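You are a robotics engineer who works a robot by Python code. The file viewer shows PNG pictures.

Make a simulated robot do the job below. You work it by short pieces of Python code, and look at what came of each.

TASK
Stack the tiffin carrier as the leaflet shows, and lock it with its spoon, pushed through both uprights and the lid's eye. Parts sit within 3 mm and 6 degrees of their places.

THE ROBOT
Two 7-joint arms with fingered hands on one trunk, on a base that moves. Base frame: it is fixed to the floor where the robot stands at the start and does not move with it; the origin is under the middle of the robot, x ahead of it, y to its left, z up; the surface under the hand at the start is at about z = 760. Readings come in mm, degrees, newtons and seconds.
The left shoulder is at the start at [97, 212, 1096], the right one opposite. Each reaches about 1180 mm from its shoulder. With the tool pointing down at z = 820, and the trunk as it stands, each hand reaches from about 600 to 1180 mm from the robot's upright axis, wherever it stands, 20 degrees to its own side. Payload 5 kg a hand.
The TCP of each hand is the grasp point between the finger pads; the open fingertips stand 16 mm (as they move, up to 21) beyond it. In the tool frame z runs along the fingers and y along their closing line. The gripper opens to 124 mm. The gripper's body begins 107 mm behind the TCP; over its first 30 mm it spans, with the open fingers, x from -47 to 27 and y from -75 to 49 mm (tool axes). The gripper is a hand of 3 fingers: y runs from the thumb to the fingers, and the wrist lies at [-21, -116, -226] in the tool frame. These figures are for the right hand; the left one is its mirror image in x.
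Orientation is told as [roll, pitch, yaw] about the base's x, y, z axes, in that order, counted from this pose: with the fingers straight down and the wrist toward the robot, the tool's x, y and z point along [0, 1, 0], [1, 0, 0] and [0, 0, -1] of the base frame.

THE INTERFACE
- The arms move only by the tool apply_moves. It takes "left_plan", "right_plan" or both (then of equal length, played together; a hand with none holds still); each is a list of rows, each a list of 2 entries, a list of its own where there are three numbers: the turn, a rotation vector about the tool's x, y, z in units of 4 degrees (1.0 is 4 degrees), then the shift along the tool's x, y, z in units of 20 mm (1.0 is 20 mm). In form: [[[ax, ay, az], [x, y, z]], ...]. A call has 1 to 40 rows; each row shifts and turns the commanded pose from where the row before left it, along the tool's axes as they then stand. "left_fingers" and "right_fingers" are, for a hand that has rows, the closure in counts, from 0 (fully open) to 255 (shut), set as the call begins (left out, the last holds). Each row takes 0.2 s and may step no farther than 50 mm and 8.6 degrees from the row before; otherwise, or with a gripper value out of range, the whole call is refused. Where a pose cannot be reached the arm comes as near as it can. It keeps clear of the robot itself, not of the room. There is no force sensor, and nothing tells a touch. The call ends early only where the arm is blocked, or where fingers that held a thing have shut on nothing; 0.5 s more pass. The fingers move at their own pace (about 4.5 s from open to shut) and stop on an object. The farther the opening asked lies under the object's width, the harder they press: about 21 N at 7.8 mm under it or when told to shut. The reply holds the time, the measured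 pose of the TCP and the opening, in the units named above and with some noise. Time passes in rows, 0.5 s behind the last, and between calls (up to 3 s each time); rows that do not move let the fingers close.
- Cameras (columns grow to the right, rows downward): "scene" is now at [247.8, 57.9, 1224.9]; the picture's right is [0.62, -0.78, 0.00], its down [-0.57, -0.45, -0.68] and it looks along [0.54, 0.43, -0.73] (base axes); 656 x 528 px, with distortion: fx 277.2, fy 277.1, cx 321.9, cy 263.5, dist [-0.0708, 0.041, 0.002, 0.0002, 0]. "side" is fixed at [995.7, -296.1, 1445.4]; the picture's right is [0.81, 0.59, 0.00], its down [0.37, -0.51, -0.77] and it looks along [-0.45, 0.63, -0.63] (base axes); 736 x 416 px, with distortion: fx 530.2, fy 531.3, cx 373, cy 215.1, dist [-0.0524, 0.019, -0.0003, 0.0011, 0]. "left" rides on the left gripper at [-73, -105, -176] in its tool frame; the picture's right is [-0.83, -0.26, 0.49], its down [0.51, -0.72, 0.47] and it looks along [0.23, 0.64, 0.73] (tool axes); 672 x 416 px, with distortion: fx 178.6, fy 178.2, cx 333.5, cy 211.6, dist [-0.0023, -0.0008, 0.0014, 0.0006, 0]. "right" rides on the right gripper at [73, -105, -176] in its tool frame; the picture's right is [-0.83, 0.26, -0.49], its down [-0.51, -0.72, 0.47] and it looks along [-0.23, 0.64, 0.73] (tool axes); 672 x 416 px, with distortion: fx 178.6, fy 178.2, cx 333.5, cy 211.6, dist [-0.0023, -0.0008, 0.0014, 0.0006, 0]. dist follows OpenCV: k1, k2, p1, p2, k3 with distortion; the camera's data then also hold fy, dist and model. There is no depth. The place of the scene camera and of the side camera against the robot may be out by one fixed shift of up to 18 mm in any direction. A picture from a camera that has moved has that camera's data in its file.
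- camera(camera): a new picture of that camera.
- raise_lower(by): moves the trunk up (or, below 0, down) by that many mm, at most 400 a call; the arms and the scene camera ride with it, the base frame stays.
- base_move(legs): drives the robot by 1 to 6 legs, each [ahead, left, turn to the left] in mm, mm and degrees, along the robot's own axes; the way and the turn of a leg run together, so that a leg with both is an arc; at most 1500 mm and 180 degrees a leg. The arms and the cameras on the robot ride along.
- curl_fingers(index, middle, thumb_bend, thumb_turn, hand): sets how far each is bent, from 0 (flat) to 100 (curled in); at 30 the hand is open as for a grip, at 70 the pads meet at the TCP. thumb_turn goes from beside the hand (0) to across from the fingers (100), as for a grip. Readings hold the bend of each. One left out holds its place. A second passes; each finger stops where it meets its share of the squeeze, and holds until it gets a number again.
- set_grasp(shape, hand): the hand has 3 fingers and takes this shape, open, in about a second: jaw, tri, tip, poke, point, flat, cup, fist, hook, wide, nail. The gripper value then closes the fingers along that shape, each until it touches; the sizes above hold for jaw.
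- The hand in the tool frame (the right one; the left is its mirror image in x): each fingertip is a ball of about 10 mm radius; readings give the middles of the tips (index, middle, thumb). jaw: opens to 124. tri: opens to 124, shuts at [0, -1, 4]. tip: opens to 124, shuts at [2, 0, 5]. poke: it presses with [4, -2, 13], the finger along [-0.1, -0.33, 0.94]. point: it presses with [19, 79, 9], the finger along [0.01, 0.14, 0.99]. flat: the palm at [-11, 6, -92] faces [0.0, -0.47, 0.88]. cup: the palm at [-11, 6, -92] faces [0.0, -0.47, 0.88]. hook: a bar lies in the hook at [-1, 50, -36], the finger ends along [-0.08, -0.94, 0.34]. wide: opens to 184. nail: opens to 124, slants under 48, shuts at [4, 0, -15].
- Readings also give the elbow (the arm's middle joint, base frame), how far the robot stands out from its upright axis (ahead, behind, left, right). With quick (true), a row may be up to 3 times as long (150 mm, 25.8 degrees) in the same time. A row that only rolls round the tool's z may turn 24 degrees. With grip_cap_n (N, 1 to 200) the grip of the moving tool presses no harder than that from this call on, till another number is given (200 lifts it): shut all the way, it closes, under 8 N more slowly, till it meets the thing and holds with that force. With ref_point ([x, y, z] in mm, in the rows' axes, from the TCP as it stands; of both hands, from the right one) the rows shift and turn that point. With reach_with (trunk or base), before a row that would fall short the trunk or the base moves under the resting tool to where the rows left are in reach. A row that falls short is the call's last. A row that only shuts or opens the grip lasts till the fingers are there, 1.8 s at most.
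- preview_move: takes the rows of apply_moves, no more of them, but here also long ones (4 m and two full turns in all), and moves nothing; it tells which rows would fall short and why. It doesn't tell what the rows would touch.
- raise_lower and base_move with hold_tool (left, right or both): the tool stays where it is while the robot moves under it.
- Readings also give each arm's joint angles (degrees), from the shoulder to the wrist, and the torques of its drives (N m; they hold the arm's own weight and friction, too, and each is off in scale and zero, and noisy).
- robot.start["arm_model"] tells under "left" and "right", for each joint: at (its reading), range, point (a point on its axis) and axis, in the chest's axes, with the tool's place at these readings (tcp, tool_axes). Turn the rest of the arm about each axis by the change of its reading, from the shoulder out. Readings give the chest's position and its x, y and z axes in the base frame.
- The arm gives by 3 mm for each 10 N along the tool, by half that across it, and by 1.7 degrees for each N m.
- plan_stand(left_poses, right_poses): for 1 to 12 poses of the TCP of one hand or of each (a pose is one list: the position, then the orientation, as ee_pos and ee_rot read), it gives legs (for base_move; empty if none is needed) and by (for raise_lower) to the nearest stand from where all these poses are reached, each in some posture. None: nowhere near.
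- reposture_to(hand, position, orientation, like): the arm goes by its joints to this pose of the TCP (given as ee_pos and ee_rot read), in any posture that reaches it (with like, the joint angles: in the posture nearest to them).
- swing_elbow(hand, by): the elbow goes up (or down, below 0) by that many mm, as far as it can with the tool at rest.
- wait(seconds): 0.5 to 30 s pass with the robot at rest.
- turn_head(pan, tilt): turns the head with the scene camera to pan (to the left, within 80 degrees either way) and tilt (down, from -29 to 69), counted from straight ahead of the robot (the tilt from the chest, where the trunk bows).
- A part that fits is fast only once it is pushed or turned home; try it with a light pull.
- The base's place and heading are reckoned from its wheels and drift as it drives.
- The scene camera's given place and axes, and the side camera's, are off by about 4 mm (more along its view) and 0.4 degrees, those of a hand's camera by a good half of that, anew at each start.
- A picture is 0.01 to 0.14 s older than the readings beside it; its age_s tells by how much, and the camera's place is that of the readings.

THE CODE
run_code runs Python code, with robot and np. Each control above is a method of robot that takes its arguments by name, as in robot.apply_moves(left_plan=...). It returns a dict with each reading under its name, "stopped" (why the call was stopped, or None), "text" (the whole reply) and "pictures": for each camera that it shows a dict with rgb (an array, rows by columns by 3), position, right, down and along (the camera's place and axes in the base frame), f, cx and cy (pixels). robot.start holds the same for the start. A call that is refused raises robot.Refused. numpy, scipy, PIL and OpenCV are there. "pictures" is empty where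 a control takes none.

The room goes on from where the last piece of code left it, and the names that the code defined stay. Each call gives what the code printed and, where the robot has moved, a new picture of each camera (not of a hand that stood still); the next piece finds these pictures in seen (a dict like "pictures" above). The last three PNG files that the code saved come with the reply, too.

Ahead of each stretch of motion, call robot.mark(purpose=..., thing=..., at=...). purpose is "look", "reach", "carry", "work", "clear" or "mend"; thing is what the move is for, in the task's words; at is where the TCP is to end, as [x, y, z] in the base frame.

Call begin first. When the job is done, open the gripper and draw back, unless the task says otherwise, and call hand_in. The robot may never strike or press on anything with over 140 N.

Request:
begin()

```text
The code runs in /workdir/runs/start0.
clock: 0.0
left_ee_pos: [571.4, 566.2, 1030.3]
left_ee_rot: [0.0, -0.1, 0.0]
left_gripper_width: 123.6
left_shape: jaw
left_bend: [30.0, 30.0, 30.0, 97.0]
left_fingertips: [[-9.4, 70.7, 4.7], [15.5, 71.1, 5.0], [-0.3, -72.0, 2.1]]
left_joint angles: [37.9, 71.7, 35.1, 116.8, 76.1, -95.7, 15.6]
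left_joint torques: [13.21, 34.87, 12.54, -1.09, -0.11, 1.02, 0.51]
left_elbow: [132.5, 673.0, 967.2]
right_ee_pos: [693.4, -6.3, 1028.0]
right_ee_rot: [-0.1, 0.0, 0.0]
right_gripper_width: 123.6
right_shape: jaw
right_bend: [30.0, 30.0, 30.0, 97.0]
right_fingertips: [[8.8, 71.6, 4.2], [-15.6, 72.5, 5.2], [0.0, -72.1, 2.7]]
right_joint angles: [111.6, 25.8, -52.6, 117.6, 51.1, -115.2, 67.4]
right_joint torques: [39.84, 2.29, 15.14, 2.86, -1.01, 0.74, -0.11]
right_elbow: [531.1, -394.9, 1006.5]
trunk travel left (down, up): [-285.0, 279.0]
robot x, y, heading: [0.7, 4.7, 0.1]
stands out: [789.0, 296.0, 755.0, 483.0]
chest position: [80.3, 0.4, 1106.5]
chest axes: [[0.8122, 0.0, -0.5833], [0.0, 1.0, 0.0], [0.5833, 0.0, 0.8122]]
head pan, tilt: [38.5, 46.8]
at 0 s; pictures: scene, right, left, side
```

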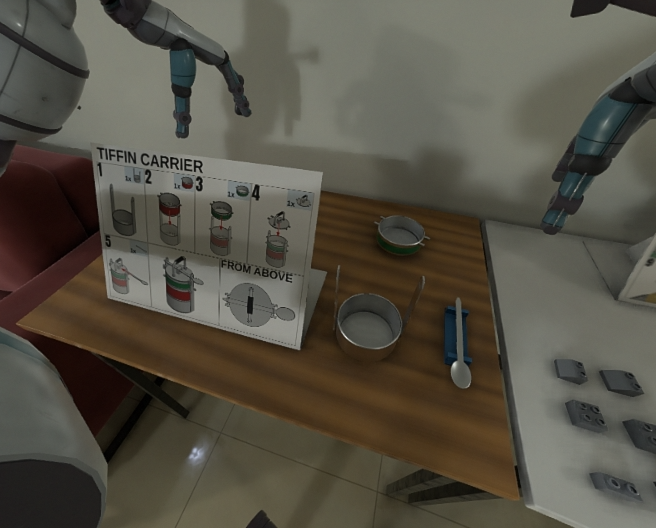

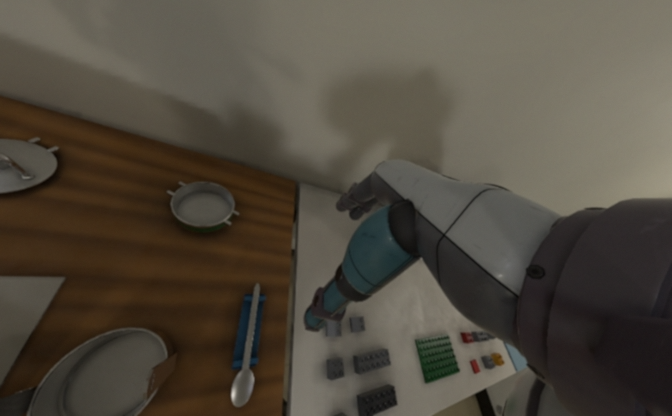

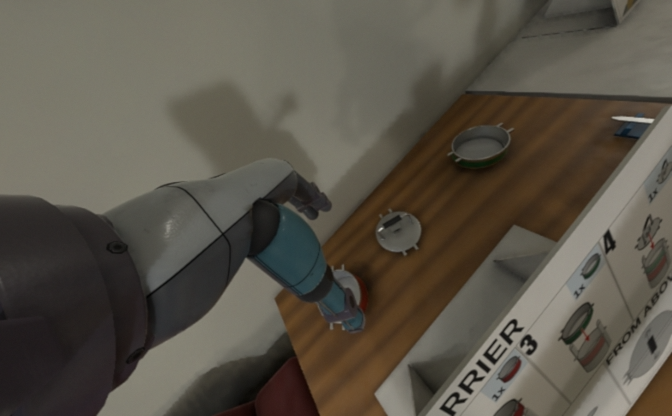

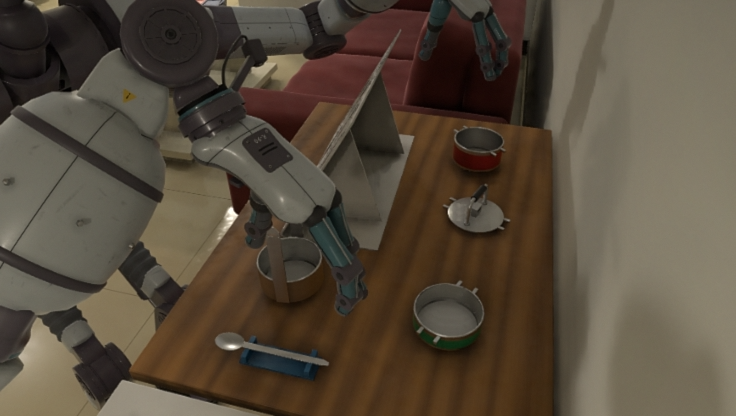

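```python
from PIL import Image
import cv2, json
S=robot.start
print(S.keys())
P=S['pictures']
for k,v in P.items():
    print(k,{a:(b if a!='rgb' else b.shape) for a,b in v.items()})
def crop(p,box,s,name):
    im=Image.fromarray(np.asarray(p['rgb']).astype(np.uint8)).crop(box)
    im=im.resize((int(im.width*s),int(im.height*s)),Image.BICUBIC); im.save(name)
crop(P['scene'],(85,135,335,355),5,'a.png')
crop(P['scene'],(320,200,500,400),5,'b.png')
print(S['arm_model'])
```

```text
dict_keys(['stopped', 'text', 'clock', 'left_ee_pos', 'left_ee_rot', 'left_gripper_width', 'left_shape', 'left_bend', 'left_fingertips', 'left_joint angles', 'left_joint torques', 'left_elbow', 'right_ee_pos', 'right_ee_rot', 'right_gripper_width', 'right_shape', 'right_bend', 'right_fingertips', 'right_joint angles', 'right_joint torques', 'right_elbow', 'trunk travel left (down, up)', 'robot x, y, heading', 'stands out', 'chest position', 'chest axes', 'head pan, tilt', 'pictures', 'arm_model'])
scene {'position': array([ 247.8,   57.9, 1224.9]), 'right': array([ 0.623 , -0.7823,  0.    ]), 'down': array([-0.5707, -0.4545, -0.6839]), 'along': array([ 0.535 ,  0.4261, -0.7295]), 'f': 277.2, 'cx': 321.9, 'cy': 263.5, 'fy': 277.1, 'dist': array([-0.0708,  0.041 ,  0.002 ,  0.0002,  0.    ]), 'model': 'radial', 'age_s': 0.034, 'rgb': (528, 656, 3)}
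right {'position': array([ 588.7,   68.1, 1201.8]), 'right': array([ 0.2597, -0.83  ,  0.4937]), 'down': array([-0.7212, -0.5067, -0.4724]), 'along': array([ 0.6422, -0.2334, -0.7301]), 'f': 178.6, 'cx': 333.5, 'cy': 211.6, 'fy': 178.2, 'dist': array([-0.0023, -0.0008,  0.0014,  0.0006,  0.    ]), 'model': 'radial', 'age_s': 0.037, 'rgb': (416, 672, 3)}
left {'position': array([ 466.6,  493.8, 1206.7]), 'right': array([-0.2634, -0.8294, -0.4926]), 'down': array([-0.7209,  0.5086, -0.4707]), 'along': array([ 0.641 ,  0.2311, -0.7319]), 'f': 178.6, 'cx': 333.5, 'cy': 211.6, 'fy': 178.2, 'dist': array([-0.0023, -0.0008,  0.0014,  0.0006,  0.    ]), 'model': 'radial', 'age_s': 0.032, 'rgb': (416, 672, 3)}
side {'position': array([ 995.7, -296.1, 1445.4]), 'right': array([0.8106, 0.5856, 0.    ]), 'down': array([ 0.3718, -0.5146, -0.7726]), 'along': array([-0.4525,  0.6263, -0.6349]), 'f': 530.2, 'cx': 373.0, 'cy': 215.1, 'fy': 531.3, 'dist': array([-0.0524,  0.019 , -0.0003,  0.0011,  0.    ]), 'model': 'radial', 'age_s': 0.099, 'rgb': (416, 736, 3)}
{'left': {'at': [37.93, 71.68, 35.06, 116.82, 76.11, -95.74, 15.57], 'range': [[-66.0, 170.0], [-23.0, 147.0], [-147.0, 147.0], [2.0, 144.0], [-164.0, 164.0], [-115.0, 115.0], [-172.0, 172.0]], 'point': [[20.0, 127.9, 0.0], [20.0, 211.7, 0.0], [47.7, 348.0, -35.6], [123.6, 672.4, -85.1], [161.6, 668.0, 55.6], [218.6, 587.7, 339.3], [271.1, 587.7, 322.9]], 'axis': [[0.0, -1.0, 0.0], [0.7888, 0.0, 0.6147], [-0.1932, -0.9493, 0.2479], [0.9308, -0.2573, -0.2597], [-0.1898, 0.2672, -0.9448], [-0.08, -0.9633, -0.2564], [-0.9547, 0.0, 0.2977]], 'slides': [False, False, False, False, False, False, False], 'tcp': [444.2, 566.4, 223.7], 'tool_axes': [[0.0, 1.0, 0.0001], [0.8123, -0.0001, 0.5833], [0.5833, 0.0, -0.8123]]}, 'right': {'at':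 [111.63, 25.75, -52.62, 117.65, 51.14, -115.17, 67.41], 'range': [[-66.0, 170.0], [-23.0, 147.0], [-147.0, 147.0], [2.0, 144.0], [-164.0, 164.0], [-115.0, 115.0], [-172.0, 172.0]], 'point': [[20.0, -128.0, 0.0], [20.0, -211.7, 0.0], [140.2, -274.1, 47.7], [424.0, -393.9, 183.7], [409.5, -277.7, 270.6], [318.7, -26.8, 408.3], [371.2, -26.8, 391.9]], 'axis': [[0.0, -1.0, 0.0], [0.3687, 0.0, -0.9296], [0.8373, -0.4345, 0.3321], [-0.5381, -0.5468, 0.6415], [-0.3024, 0.8356, 0.4586], [0.2749, -0.3842, 0.8814], [0.9546, 0.0, -0.2978]], 'slides': [False, False, False, False, False, False, False], 'tcp': [544.3, -5.4, 292.6], 'tool_axes': [[0.0, 1.0, 0.0001], [0.8123, -0.0001, 0.5832], [0.5832, 0.0001, -0.8123]]}}
at 0 s; pictures: a.png, b.png
```

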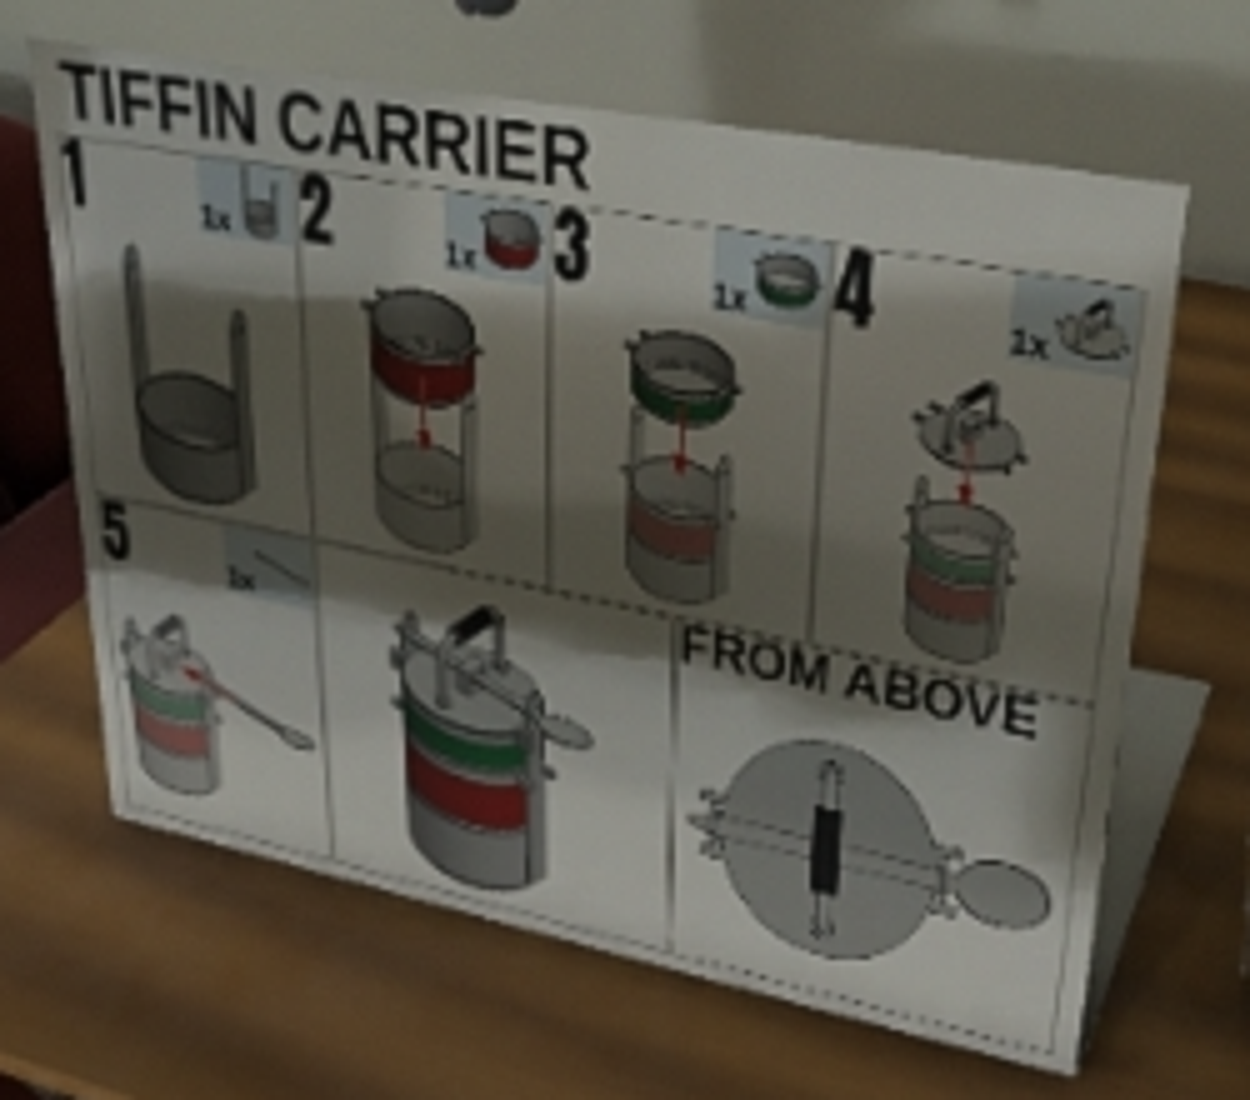

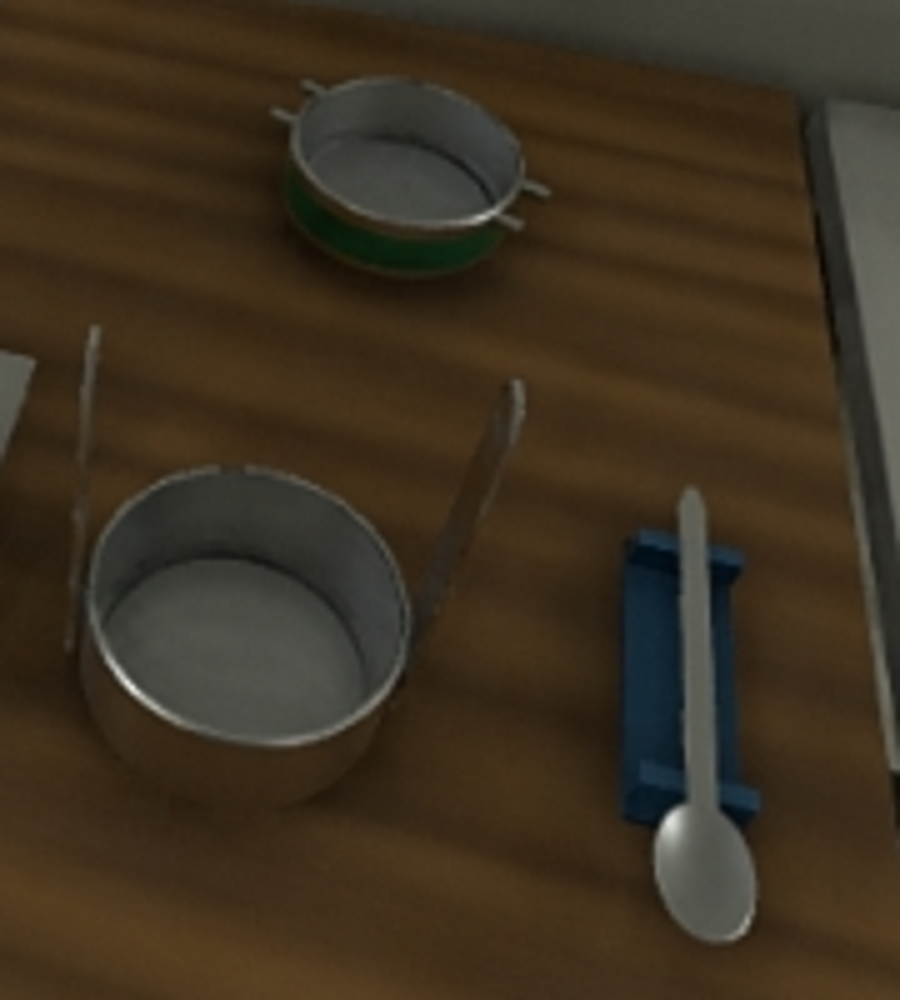

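```python
def grab(cam,n=6):
    ps=[robot.camera(camera=cam)['pictures'][cam] for i in range(n)]
    p=dict(ps[-1]); p['rgb']=np.mean([q['rgb'].astype(float) for q in ps],0)
    for k in ['position','right','down','along']:
        p[k]=np.mean([q[k] for q in ps],0)
    return p
def crop(p,box,s,name,gain=1.0,gamma=1.0,ret=False):
    a=np.clip((np.asarray(p['rgb'],float)/255)**gamma*255*gain,0,255).astype(np.uint8)
    im=Image.fromarray(a).crop(box)
    im=im.resize((int(im.width*s),int(im.height*s)),Image.BICUBIC)
    if ret: return im
    im.save(name)
r=robot.camera(camera='side'); print(r['text'])
A={c:grab(c) for c in ['scene','side','left','right']}
crop(A['side'],(200,215,360,395),6,'a.png',gamma=0.7)
crop(A['side'],(420,115,540,245),8,'b.png',gamma=0.7)
crop(A['side'],(400,265,500,365),8,'c.png',gamma=0.7)
```

```text
taken
at 0 s; pictures: a.png, b.png, c.png
```

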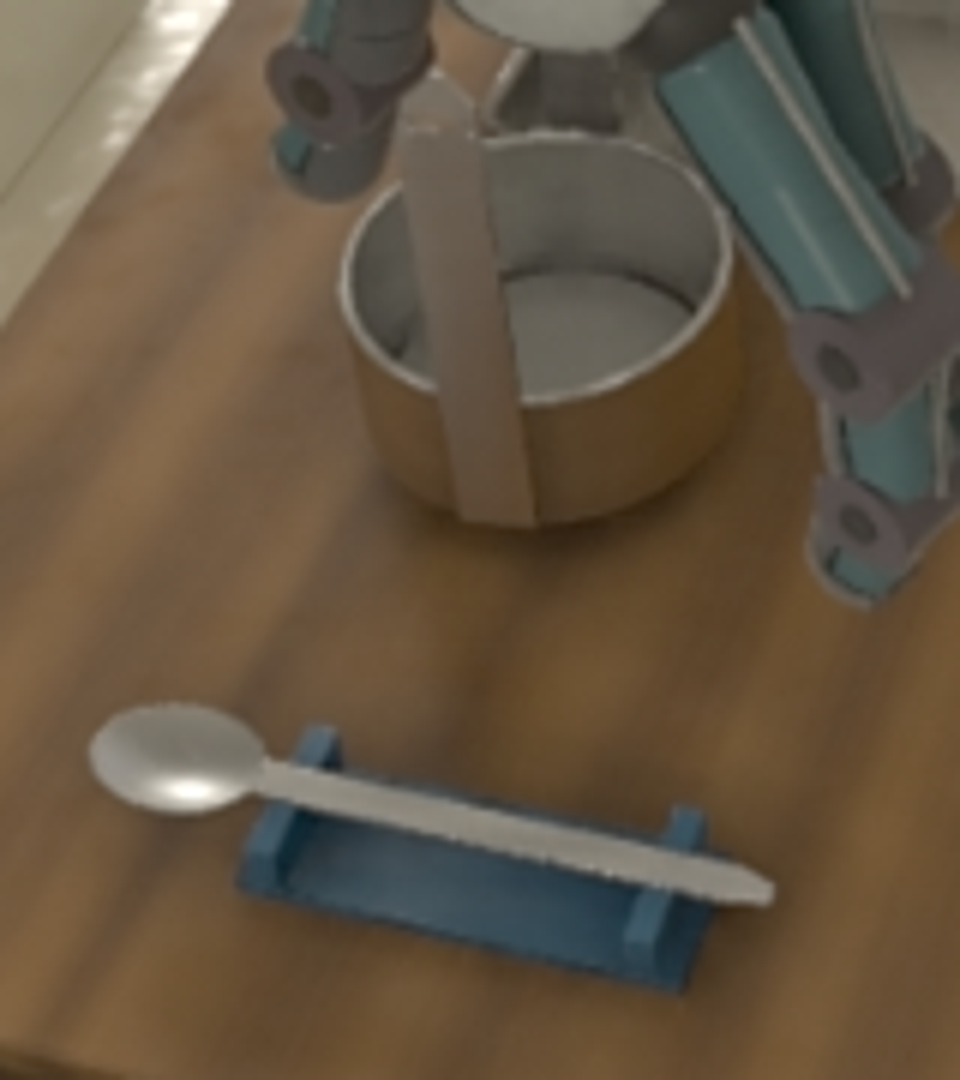

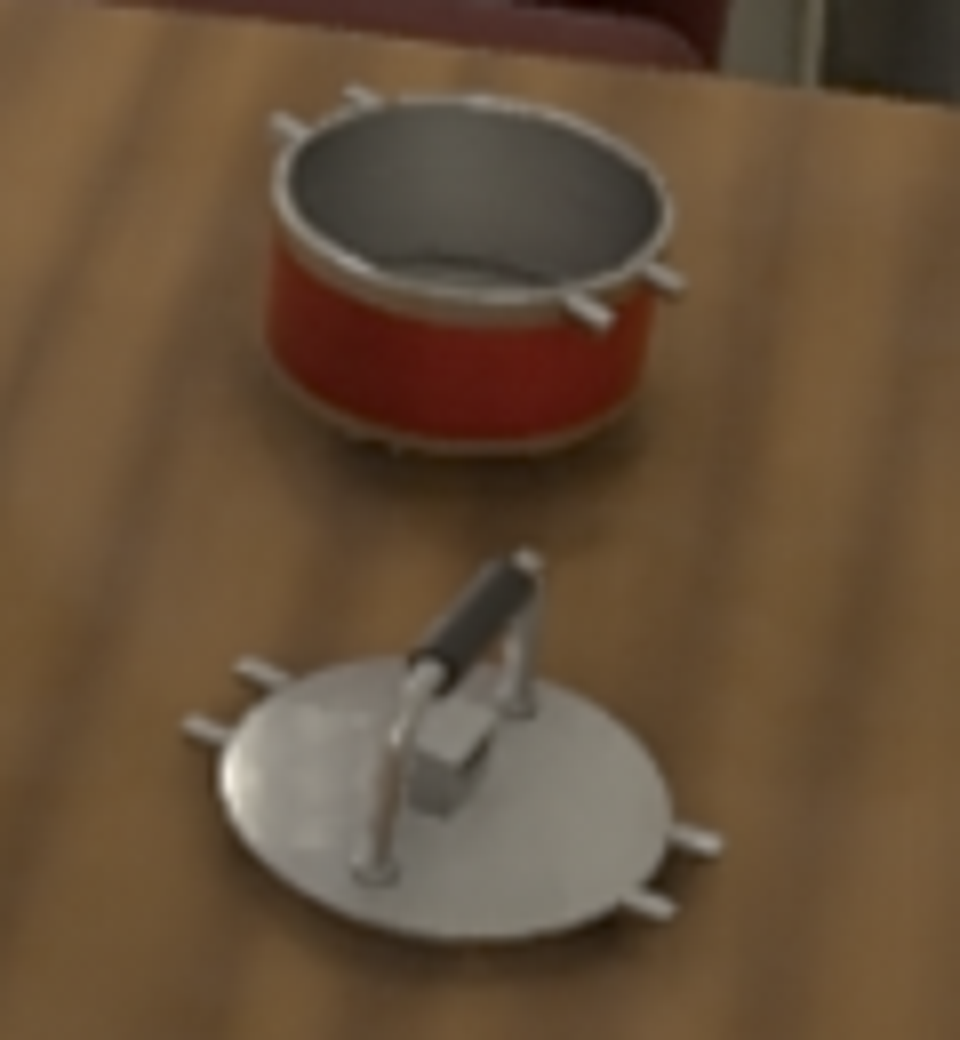

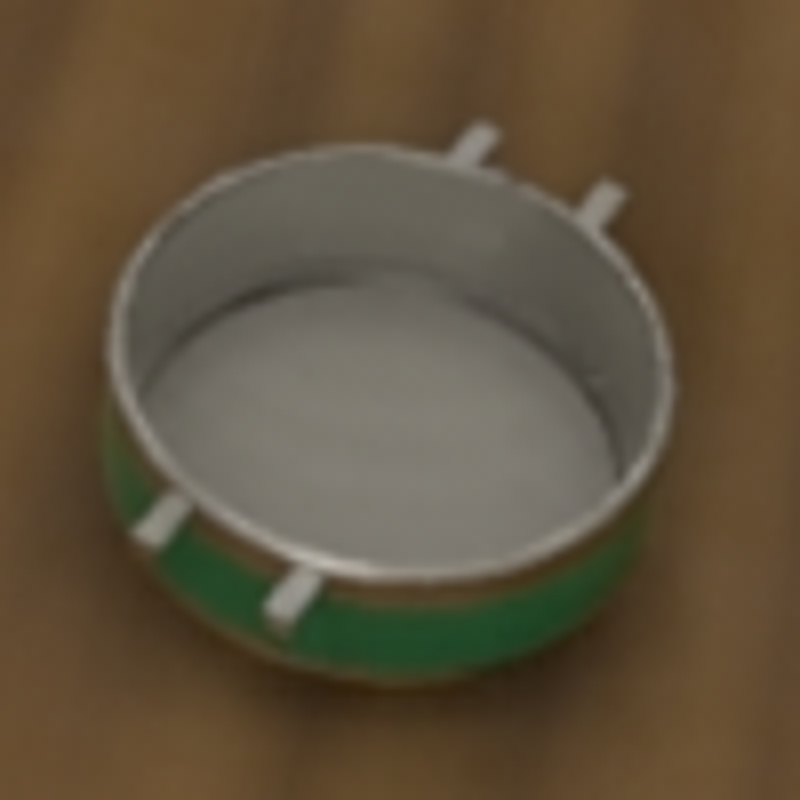

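```python
crop(A['right'],(0,120,300,416),4,'a.png',gamma=0.6)
crop(A['left'],(310,100,672,350),4,'b.png',gamma=0.6)
crop(A['scene'],(100,240,310,350),7,'c.png',gamma=0.8)
```

```text
at 0 s; pictures: a.png, b.png, c.png
```

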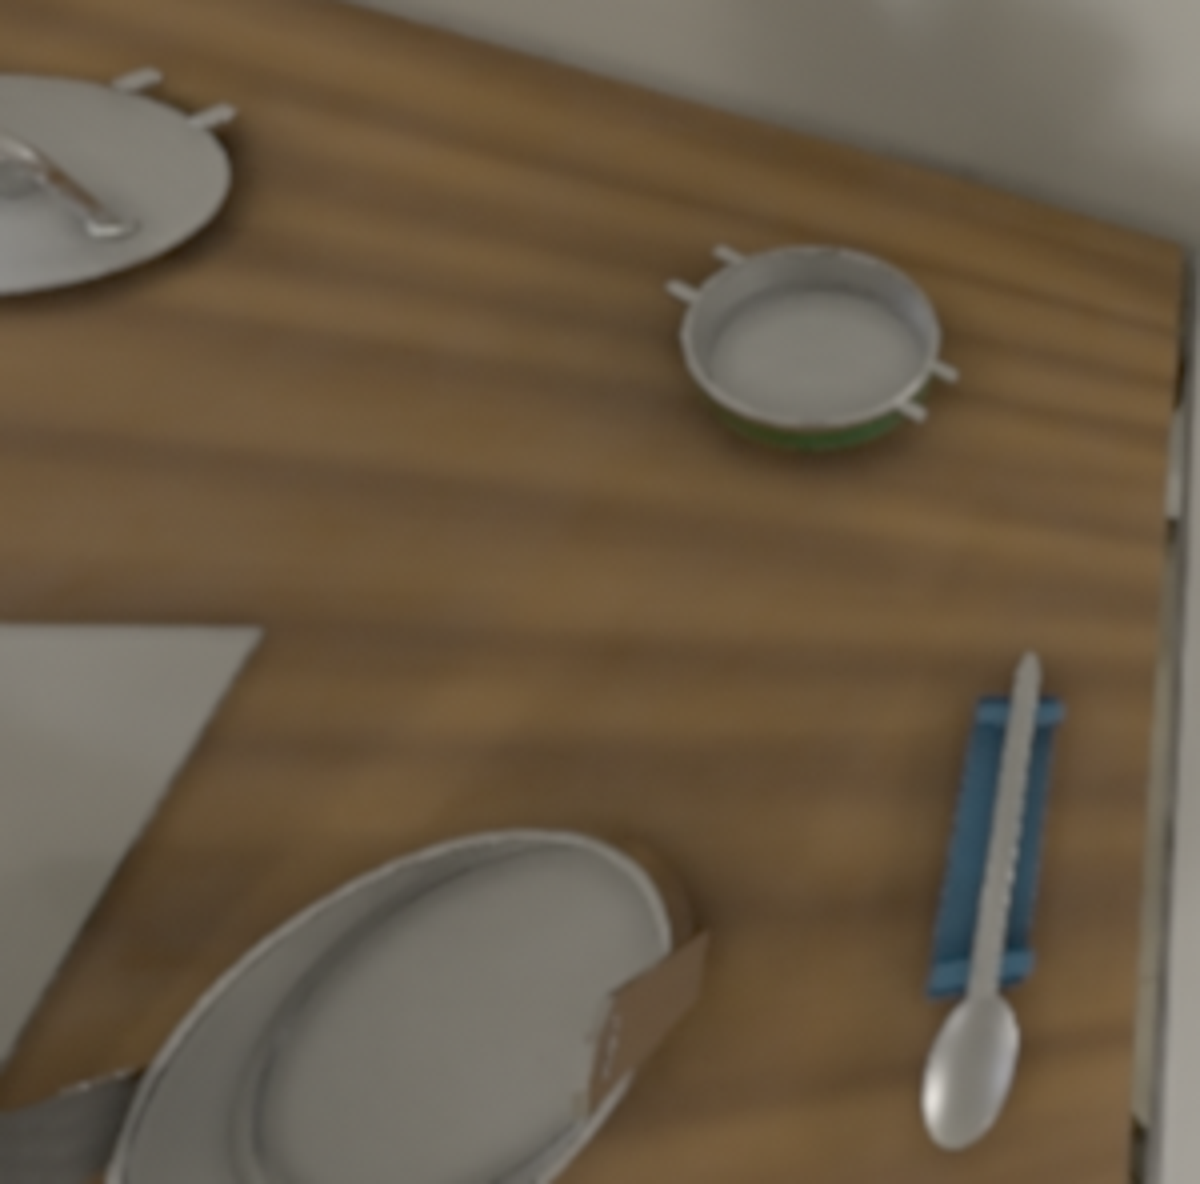

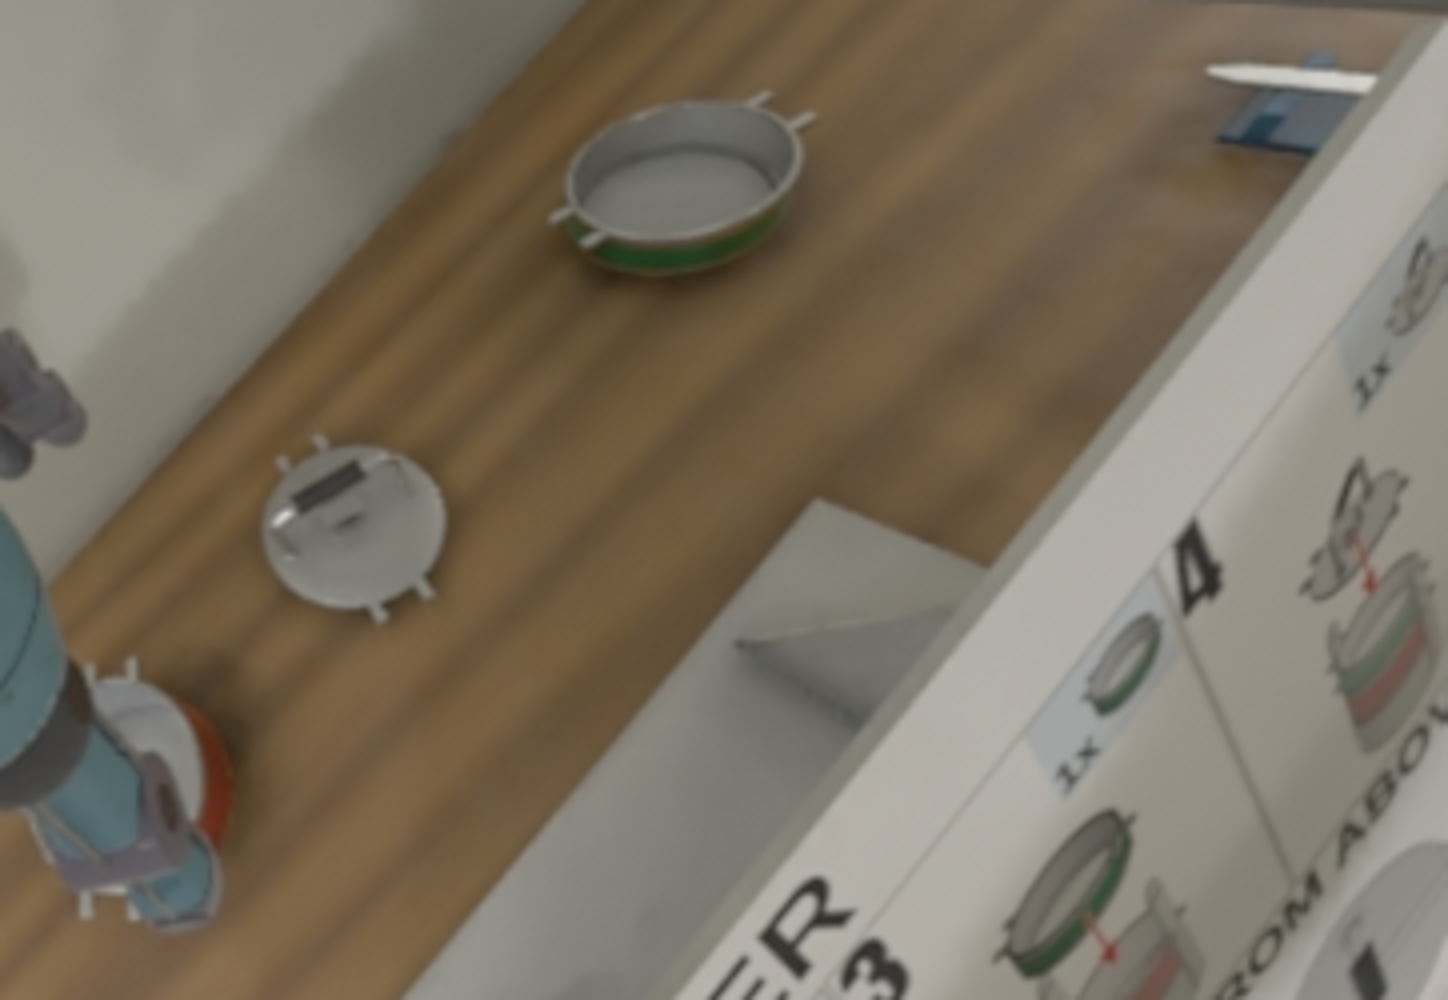

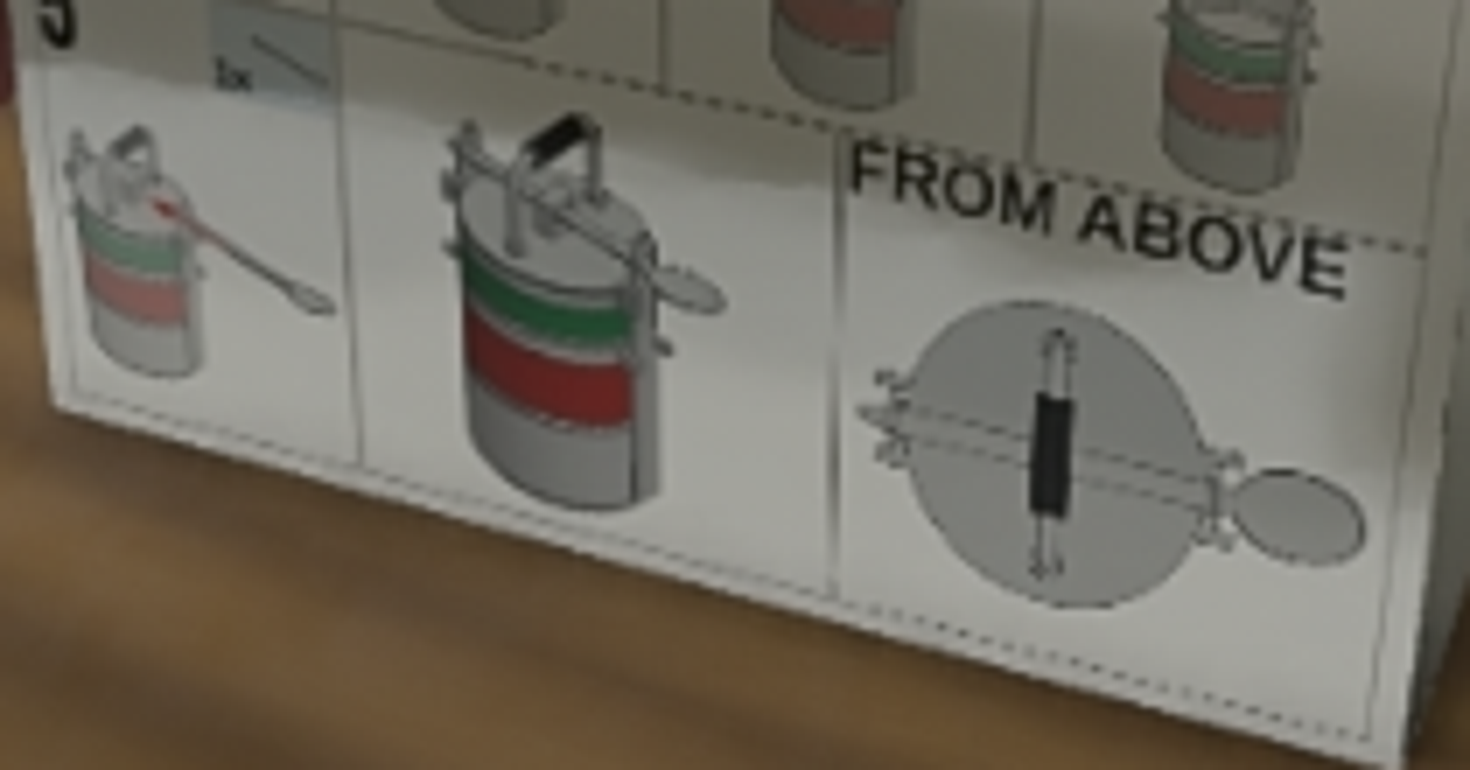

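```python
from scipy.spatial.transform import Rotation as Rot
from scipy.optimize import least_squares
np.set_printoptions(precision=1,suppress=True,linewidth=160)
CORR={c:np.zeros(6) for c in ['scene','side','left','right']}
for c in A: A[c]['name']=c
def campose(p,corr=None):
    if corr is None: corr=CORR[p['name']]
    R=np.array([p['right'],p['down'],p['along']]).T
    u,s,vt=np.linalg.svd(R); R=u@vt
    t=np.array(p['position'],float)+(R@corr[:3] if p['name'] in('left','right') else corr[:3])
    return R@Rot.from_rotvec(np.radians(corr[3:])).as_matrix(),t
def proj(p,X,corr=None):
    R,t=campose(p,corr); X=np.asarray(X,float)
    Y=(X-t)@R; x=Y[...,0]/Y[...,2]; y=Y[...,1]/Y[...,2]
    k1,k2,p1,p2,k3=p['dist']; r2=x*x+y*y; g=1+k1*r2+k2*r2*r2+k3*r2**3
    xd=x*g+2*p1*x*y+p2*(r2+2*x*x); yd=y*g+p1*(r2+2*y*y)+2*p2*x*y
    return np.stack([p['f']*xd+p['cx'],p['fy']*yd+p['cy']],-1)
def ray(p,uv,corr=None):
    R,t=campose(p,corr)
    K=np.array([[p['f'],0,p['cx']],[0,p['fy'],p['cy']],[0,0,1]])
    n=cv2.undistortPointsIter(np.array([[uv]],float),K,np.array(p['dist'],float),None,None,(3,50,1e-9))[0,0]
    d=R@np.array([n[0],n[1],1]); return t,d/np.linalg.norm(d)
def onz(p,uv,z):
    t,d=ray(p,uv); return t+d*(z-t[2])/d[2]
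def tri(obs):
    M=np.zeros((3,3));b=np.zeros(3)
    for p,uv in obs:
        t,d=ray(p,uv); Q=np.eye(3)-np.outer(d,d); M+=Q;b+=Q@t
    return np.linalg.solve(M,b)
def U(x0,y0,s): return lambda X,Y:(x0+X/s-0.5,y0+Y/s-0.5)
sg=U(400,265,8); sl=U(420,115,8); ss=U(200,215,6); cb=U(320,200,5); rr=U(0,120,4); ll=U(310,100,4)
OBS={
'g+n':dict(side=sg(490,126),scene=cb(274,113),right=rr(668,286),left=ll(583,243)),
'g+f':dict(side=sg(614,185),scene=cb(305,85),right=rr(716,250),left=ll(551,220)),
'g-n':dict(side=sg(145,540),scene=cb(522,225),right=rr(926,416),left=ll(814,117)),
'g-f':dict(side=sg(277,612),scene=cb(549,192),right=rr(957,377),left=ll(771,95)),
'ln+':dict(side=sl(238,665),left=ll(383,620)),
'ln-':dict(side=sl(186,723),left=ll(429,597)),
'lf+':dict(side=sl(719,843),left=ll(279,458),right=rr(158,74)),
'lf-':dict(side=sl(674,908),left=ll(318,436),right=rr(233,111)),
'rn+':dict(side=sl(348,92),left=ll(86,917)),
'rn-':dict(side=sl(275,120),left=ll(135,920)),
'rf+':dict(side=sl(684,284),left=ll(88,663)),
'rf-':dict(side=sl(608,320),left=ll(131,658)),
'stip':dict(side=ss(773,892),scene=cb(690,487),right=rr(1031,652),left=ll(1207,71)),
'sbowl':dict(side=ss(90,748),scene=cb(716,941),right=rr(950,1147)),
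'leafc':dict(right=rr(264,628),left=ll(819,498),scene=cb(35,360)),
}
keys=list(OBS); cams=['scene','side','left','right']
X0=np.array([tri([(A[c],uv) for c,uv in OBS[k].items()]) for k in keys])
def res(v):
    C={c:v[6*i:6*i+6] for i,c in enumerate(cams)}; X=v[24:].reshape(-1,3); r=[]
    for k,x in zip(keys,X):
        for c,uv in OBS[k].items(): r+=list((proj(A[c],x,C[c])-uv)/0.4)
    for c in cams:
        r+=list(C[c][:3]/(10 if c in('scene','side') else 1.8))+list(C[c][3:]/(0.35 if c in('scene','side') else 0.2))
    return np.array(r)
o=least_squares(res,np.r_[np.zeros(24),X0.ravel()])
for i,c in enumerate(cams): CORR[c]=o.x[6*i:6*i+6]; print(c,np.round(CORR[c],2).tolist())
PT=dict(zip(keys,o.x[24:].reshape(-1,3)))
for k in keys: print(k,PT[k],{c:np.round(proj(A[c],PT[k])-uv,1).tolist() for c,uv in OBS[k].items()})
```

```text
scene [4.36, -4.28, -7.11, 0.45, 0.6, 0.19]
side [4.6, 2.3, -11.65, 0.25, -0.05, 0.26]
left [0.26, 0.5, 1.56, -0.03, -0.08, -0.17]
right [1.1, -0.21, -2.01, -0.04, -0.2, -0.01]
g+n [759.5 284.5 798.1] {'side': [-0.1, -0.2], 'scene': [-0.3, -0.3], 'right': [0.5, -0.2], 'left': [0.2, 0.5]}
g+f [788.5 284.3 798.1] {'side': [0.1, -0.0], 'scene': [-0.6, -0.2], 'right': [0.4, -0.0], 'left': [0.4, 0.1]}
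g-n [758.7 152.1 797.8] {'side': [0.1, 0.3], 'scene': [0.3, 0.3], 'right': [-1.0, -0.1], 'left': [-0.0, -0.6]}
g-f [787.4 151.9 798.5] {'side': [0.0, 0.2], 'scene': [0.1, 0.2], 'right': [-0.6, -0.0], 'left': [-0.0, -0.5]}
ln+ [618.1 502.7 771.1] {'side': [0.1, -0.0], 'left': [0.1, 0.1]}
ln- [618.8 474.1 770.7] {'side': [-0.0, 0.0], 'left': [-0.0, -0.0]}
lf+ [749.6 507.4 771.7] {'side': [0.0, -0.0], 'left': [0.2, 0.2], 'right': [0.1, -0.1]}
lf- [750.4 478.1 771.5] {'side': [-0.4, -0.0], 'left': [-0.3, 0.2], 'right': [0.2, -0.3]}
rn+ [532.1 713.1 812.6] {'side': [-0.1, 0.0], 'left': [-0.1, -0.0]}
rn- [522.4 685.9 812.7] {'side': [-0.2, 0.1], 'left': [-0.2, -0.1]}
rf+ [658.4 670.7 815.1] {'side': [0.2, -0.1], 'left': [0.3, 0.1]}
rf- [648.8 642.8 814.4] {'side': [0.1, -0.0], 'left': [0.1, 0.0]}
stip [677.   39.5 782.4] {'side': [-0.1, 0.1], 'scene': [0.7, -0.5], 'right': [-0.6, 0.4], 'left': [-0.2, 0.2]}
sbowl [506.8 -27.2 780.2] {'side': [0.2, -0.4], 'scene': [-0.7, 0.2], 'right': [1.0, 0.1]}
leafc [582.1 293.5 763.6] {'right': [-0.2, 0.1], 'left': [-0.3, -0.1], 'scene': [0.7, 0.2]}
at 0 s; pictures: none, as the robot has not moved
```

```python
from PIL import ImageDraw
from scipy.ndimage import map_coordinates, gaussian_filter
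def circ(c,r,n=90,a0=0,a1=360):
    a=np.radians(np.linspace(a0,a1,n)); return np.c_[c[0]+r*np.cos(a),c[1]+r*np.sin(a),np.full(n,c[2])]
def over(p,box,s,name,lines=(),pts=(),gamma=0.7,gain=1.0,ret=False):
    im=crop(p,box,s,None,gamma=gamma,gain=gain,ret=True); d=ImageDraw.Draw(im)
    f=lambda X:(proj(p,X)+0.5-np.array(box[:2]))*s
    for L in lines: d.line([tuple(q) for q in f(np.array(L))],fill=(0,255,255),width=1)
    for X in pts:
        q=f(np.array(X)); d.ellipse([q[0]-2,q[1]-2,q[0]+2,q[1]+2],outline=(255,0,255))
    if ret: return im
    im.save(name)
def fitcirc(obs,x0):
    def r(v):
        return [np.linalg.norm(onz(p,uv,v[2])[:2]-v[:2])-v[3] for p,uv in obs]
    o=least_squares(r,x0,loss='soft_l1',f_scale=0.5); return o.x,np.std(o.fun)
ob=[(A['scene'],cb(*q)) for q in [(90,600),(125,515),(230,468),(340,505),(408,620),(375,708),(280,743),(170,717),(115,668)]]
ob+=[(A['side'],ss(*q)) for q in [(345,285),(375,207),(560,135),(680,165),(728,240),(690,330),(560,399),(420,378)]]
ob+=[(A['right'],rr(*q)) for q in [(530,835),(620,862),(667,935),(400,862),(250,955),(150,1075),(550,1160)]]
print(fitcirc(ob,[500,180,820,55]))
base0=fitcirc(ob,[500,180,820,55])[0]
upR=tri([(A['scene'],cb(516,380)),(A['side'],ss(437,72))]); print('upright tip',upR)
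upL=onz(A['scene'],cb(96,327),upR[2]); print(upL)
# leaflet corners
c5=U(85,135,5)
for n,q in dict(bl=(113,816),br=(1075,1075)).items(): print(n,onz(A['scene'],c5(*q),762))
print('tl',tri([(A['scene'],c5(28,40)),(A['side'],(400.5,30))]))
tl=tri([(A['scene'],c5(28,40)),(A['side'],(400.5,30))])
print('tr',onz(A['scene'],c5(1189,186),tl[2]))
print('base back',onz(A['side'],(414,136),763),onz(A['side'],(378,250),763))
print('table',[onz(A['side'],q,760) for q in [(551,130),(318,102),(130,371),(553,410)]])
print([onz(A['scene'],q,760) for q in [(17,324),(519,500),(480,219)]])
crop(A['side'],(220,0,560,260),4,'a.png',gamma=0.7)
```

```text
(array([504.6, 146. , 813.6,  53.8]), np.float64(1.1626378568663587))
upright tip [535.2  96.7 933.1]
[479.3 199.  933.1]
bl [243.  609.3 762. ]
br [406.7 221.2 762. ]
tl [ 380.1  668.  1021.5]
tr [ 545.4  280.5 1021.5]
base back [420.1 680.4 763. ] [584.5 295.5 763. ]
table [array([682.4, 910.5, 760. ]), array([106.6, 686. , 760. ]), array([ 433.7, -135.2,  760. ]), array([970.8, 172.5, 760. ])]
[array([111.2, 681. , 760. ]), array([ 425.2, -133.6,  760. ]), array([1004.4,   80.9,  760. ])]
at 0 s; pictures: a.png
```

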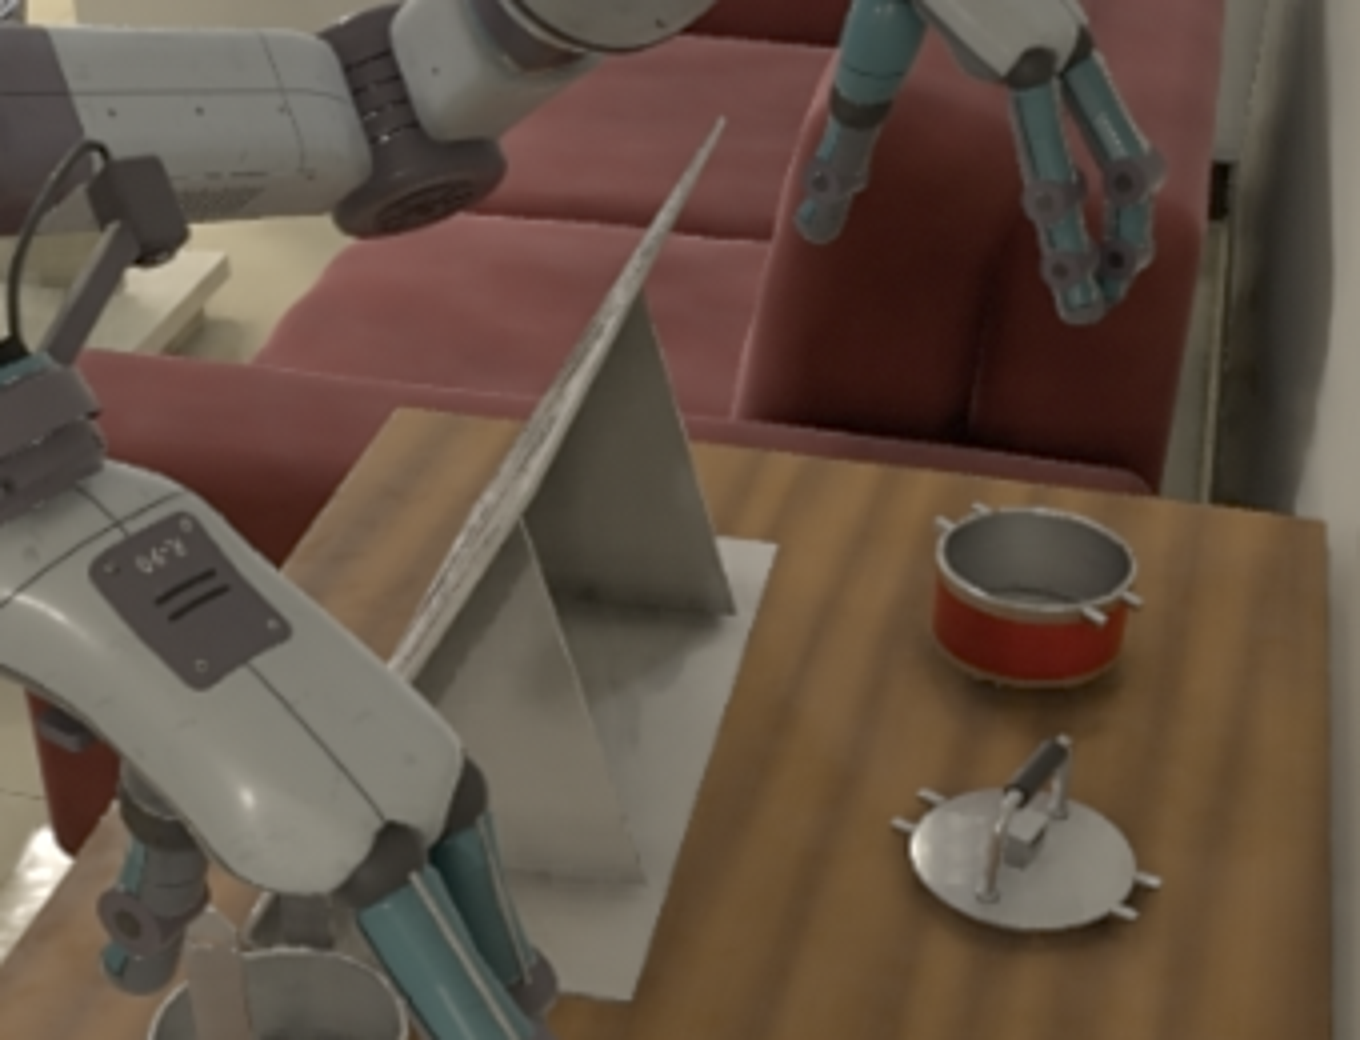

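```python
AM=S['arm_model']
R0=np.array([[0,1,0],[1,0,0],[0,0,-1]],float).T
def rpy2R(rpy): return Rot.from_euler('xyz',rpy,degrees=True).as_matrix()@R0
def R2rpy(R): return Rot.from_matrix(R@R0.T).as_euler('xyz',degrees=True)
def chest(r): return np.array(r['chest axes']).T,np.array(r['chest position'])
def fk(h,q,ch):
    m=AM[h]; R=np.eye(3); t=np.zeros(3); pts=[];axs=[]
    for i in range(7):
        p=np.array(m['point'][i]); a=np.array(m['axis'][i]); a=a/np.linalg.norm(a)
        pts.append(R@p+t); axs.append(R@a)
        Ri=Rot.from_rotvec(a*np.radians(q[i]-m['at'][i])).as_matrix()
        t=t+R@(p-Ri@p); R=R@Ri
    Rc,tc=ch
    return Rc@(R@np.array(m['tcp'])+t)+tc, Rc@R@np.array(m['tool_axes']).T, np.array(pts)@Rc.T+tc, np.array(axs)@Rc.T
L=[];pp=[]
for h in ['left','right']:
    t,R,pts,ax=fk(h,S[h+'_joint angles'],chest(S)); print(h,t,R2rpy(R)); print(pts); L.append(np.vstack([pts[3:],t])); pp+=list(pts[3:])
    for f in S[h+'_fingertips']: pp.append(np.array(S[h+'_ee_pos'])+rpy2R(S[h+'_ee_rot'])@np.array(f))
    print([np.dot(x-A['side']['position'],A['side']['along'])/530 for x in pts])
over(A['side'],(0,0,560,340),2.5,'a.png',lines=L,pts=pp)
over(A['scene'],(0,0,656,528),2.2,'b.png',pts=pp)
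```

```text
left [ 571.7  567.  1029.3] [-0. -0.  0.]
[[  96.5  128.3 1094.8]
 [  96.5  212.1 1094.8]
 [  98.3  348.4 1049.8]
 [ 131.   672.9  965.4]
 [ 243.9  668.5 1057.6]
 [ 455.7  588.3 1254.7]
 [ 488.8  588.3 1210.8]]
[np.float64(1.6891399309433959), np.float64(1.7881662328301884), np.float64(2.00172952908425), np.float64(2.458247989948463), np.float64(2.2463344714206155), np.float64(1.7345037929133598), np.float64(1.7588720563120228)]
right [ 693.6   -5.8 1026.4] [-0.   0.  -0.1]
[[  96.5 -127.6 1094.8]
 [  96.5 -211.3 1094.8]
 [ 221.9 -273.8 1063.4]
 [ 531.6 -393.9 1008.2]
 [ 570.8 -277.8 1087.2]
 [ 577.9  -26.9 1252.1]
 [ 611.   -27.  1208.1]]
[np.float64(1.3867433837735845), np.float64(1.2878352516981129), np.float64(1.1445599168077647), np.float64(0.8043816309883298), np.float64(0.8134995169712488), np.float64(0.9064009886242035), np.float64(0.9307357968639827)]
at 0 s; pictures: a.png, b.png
```

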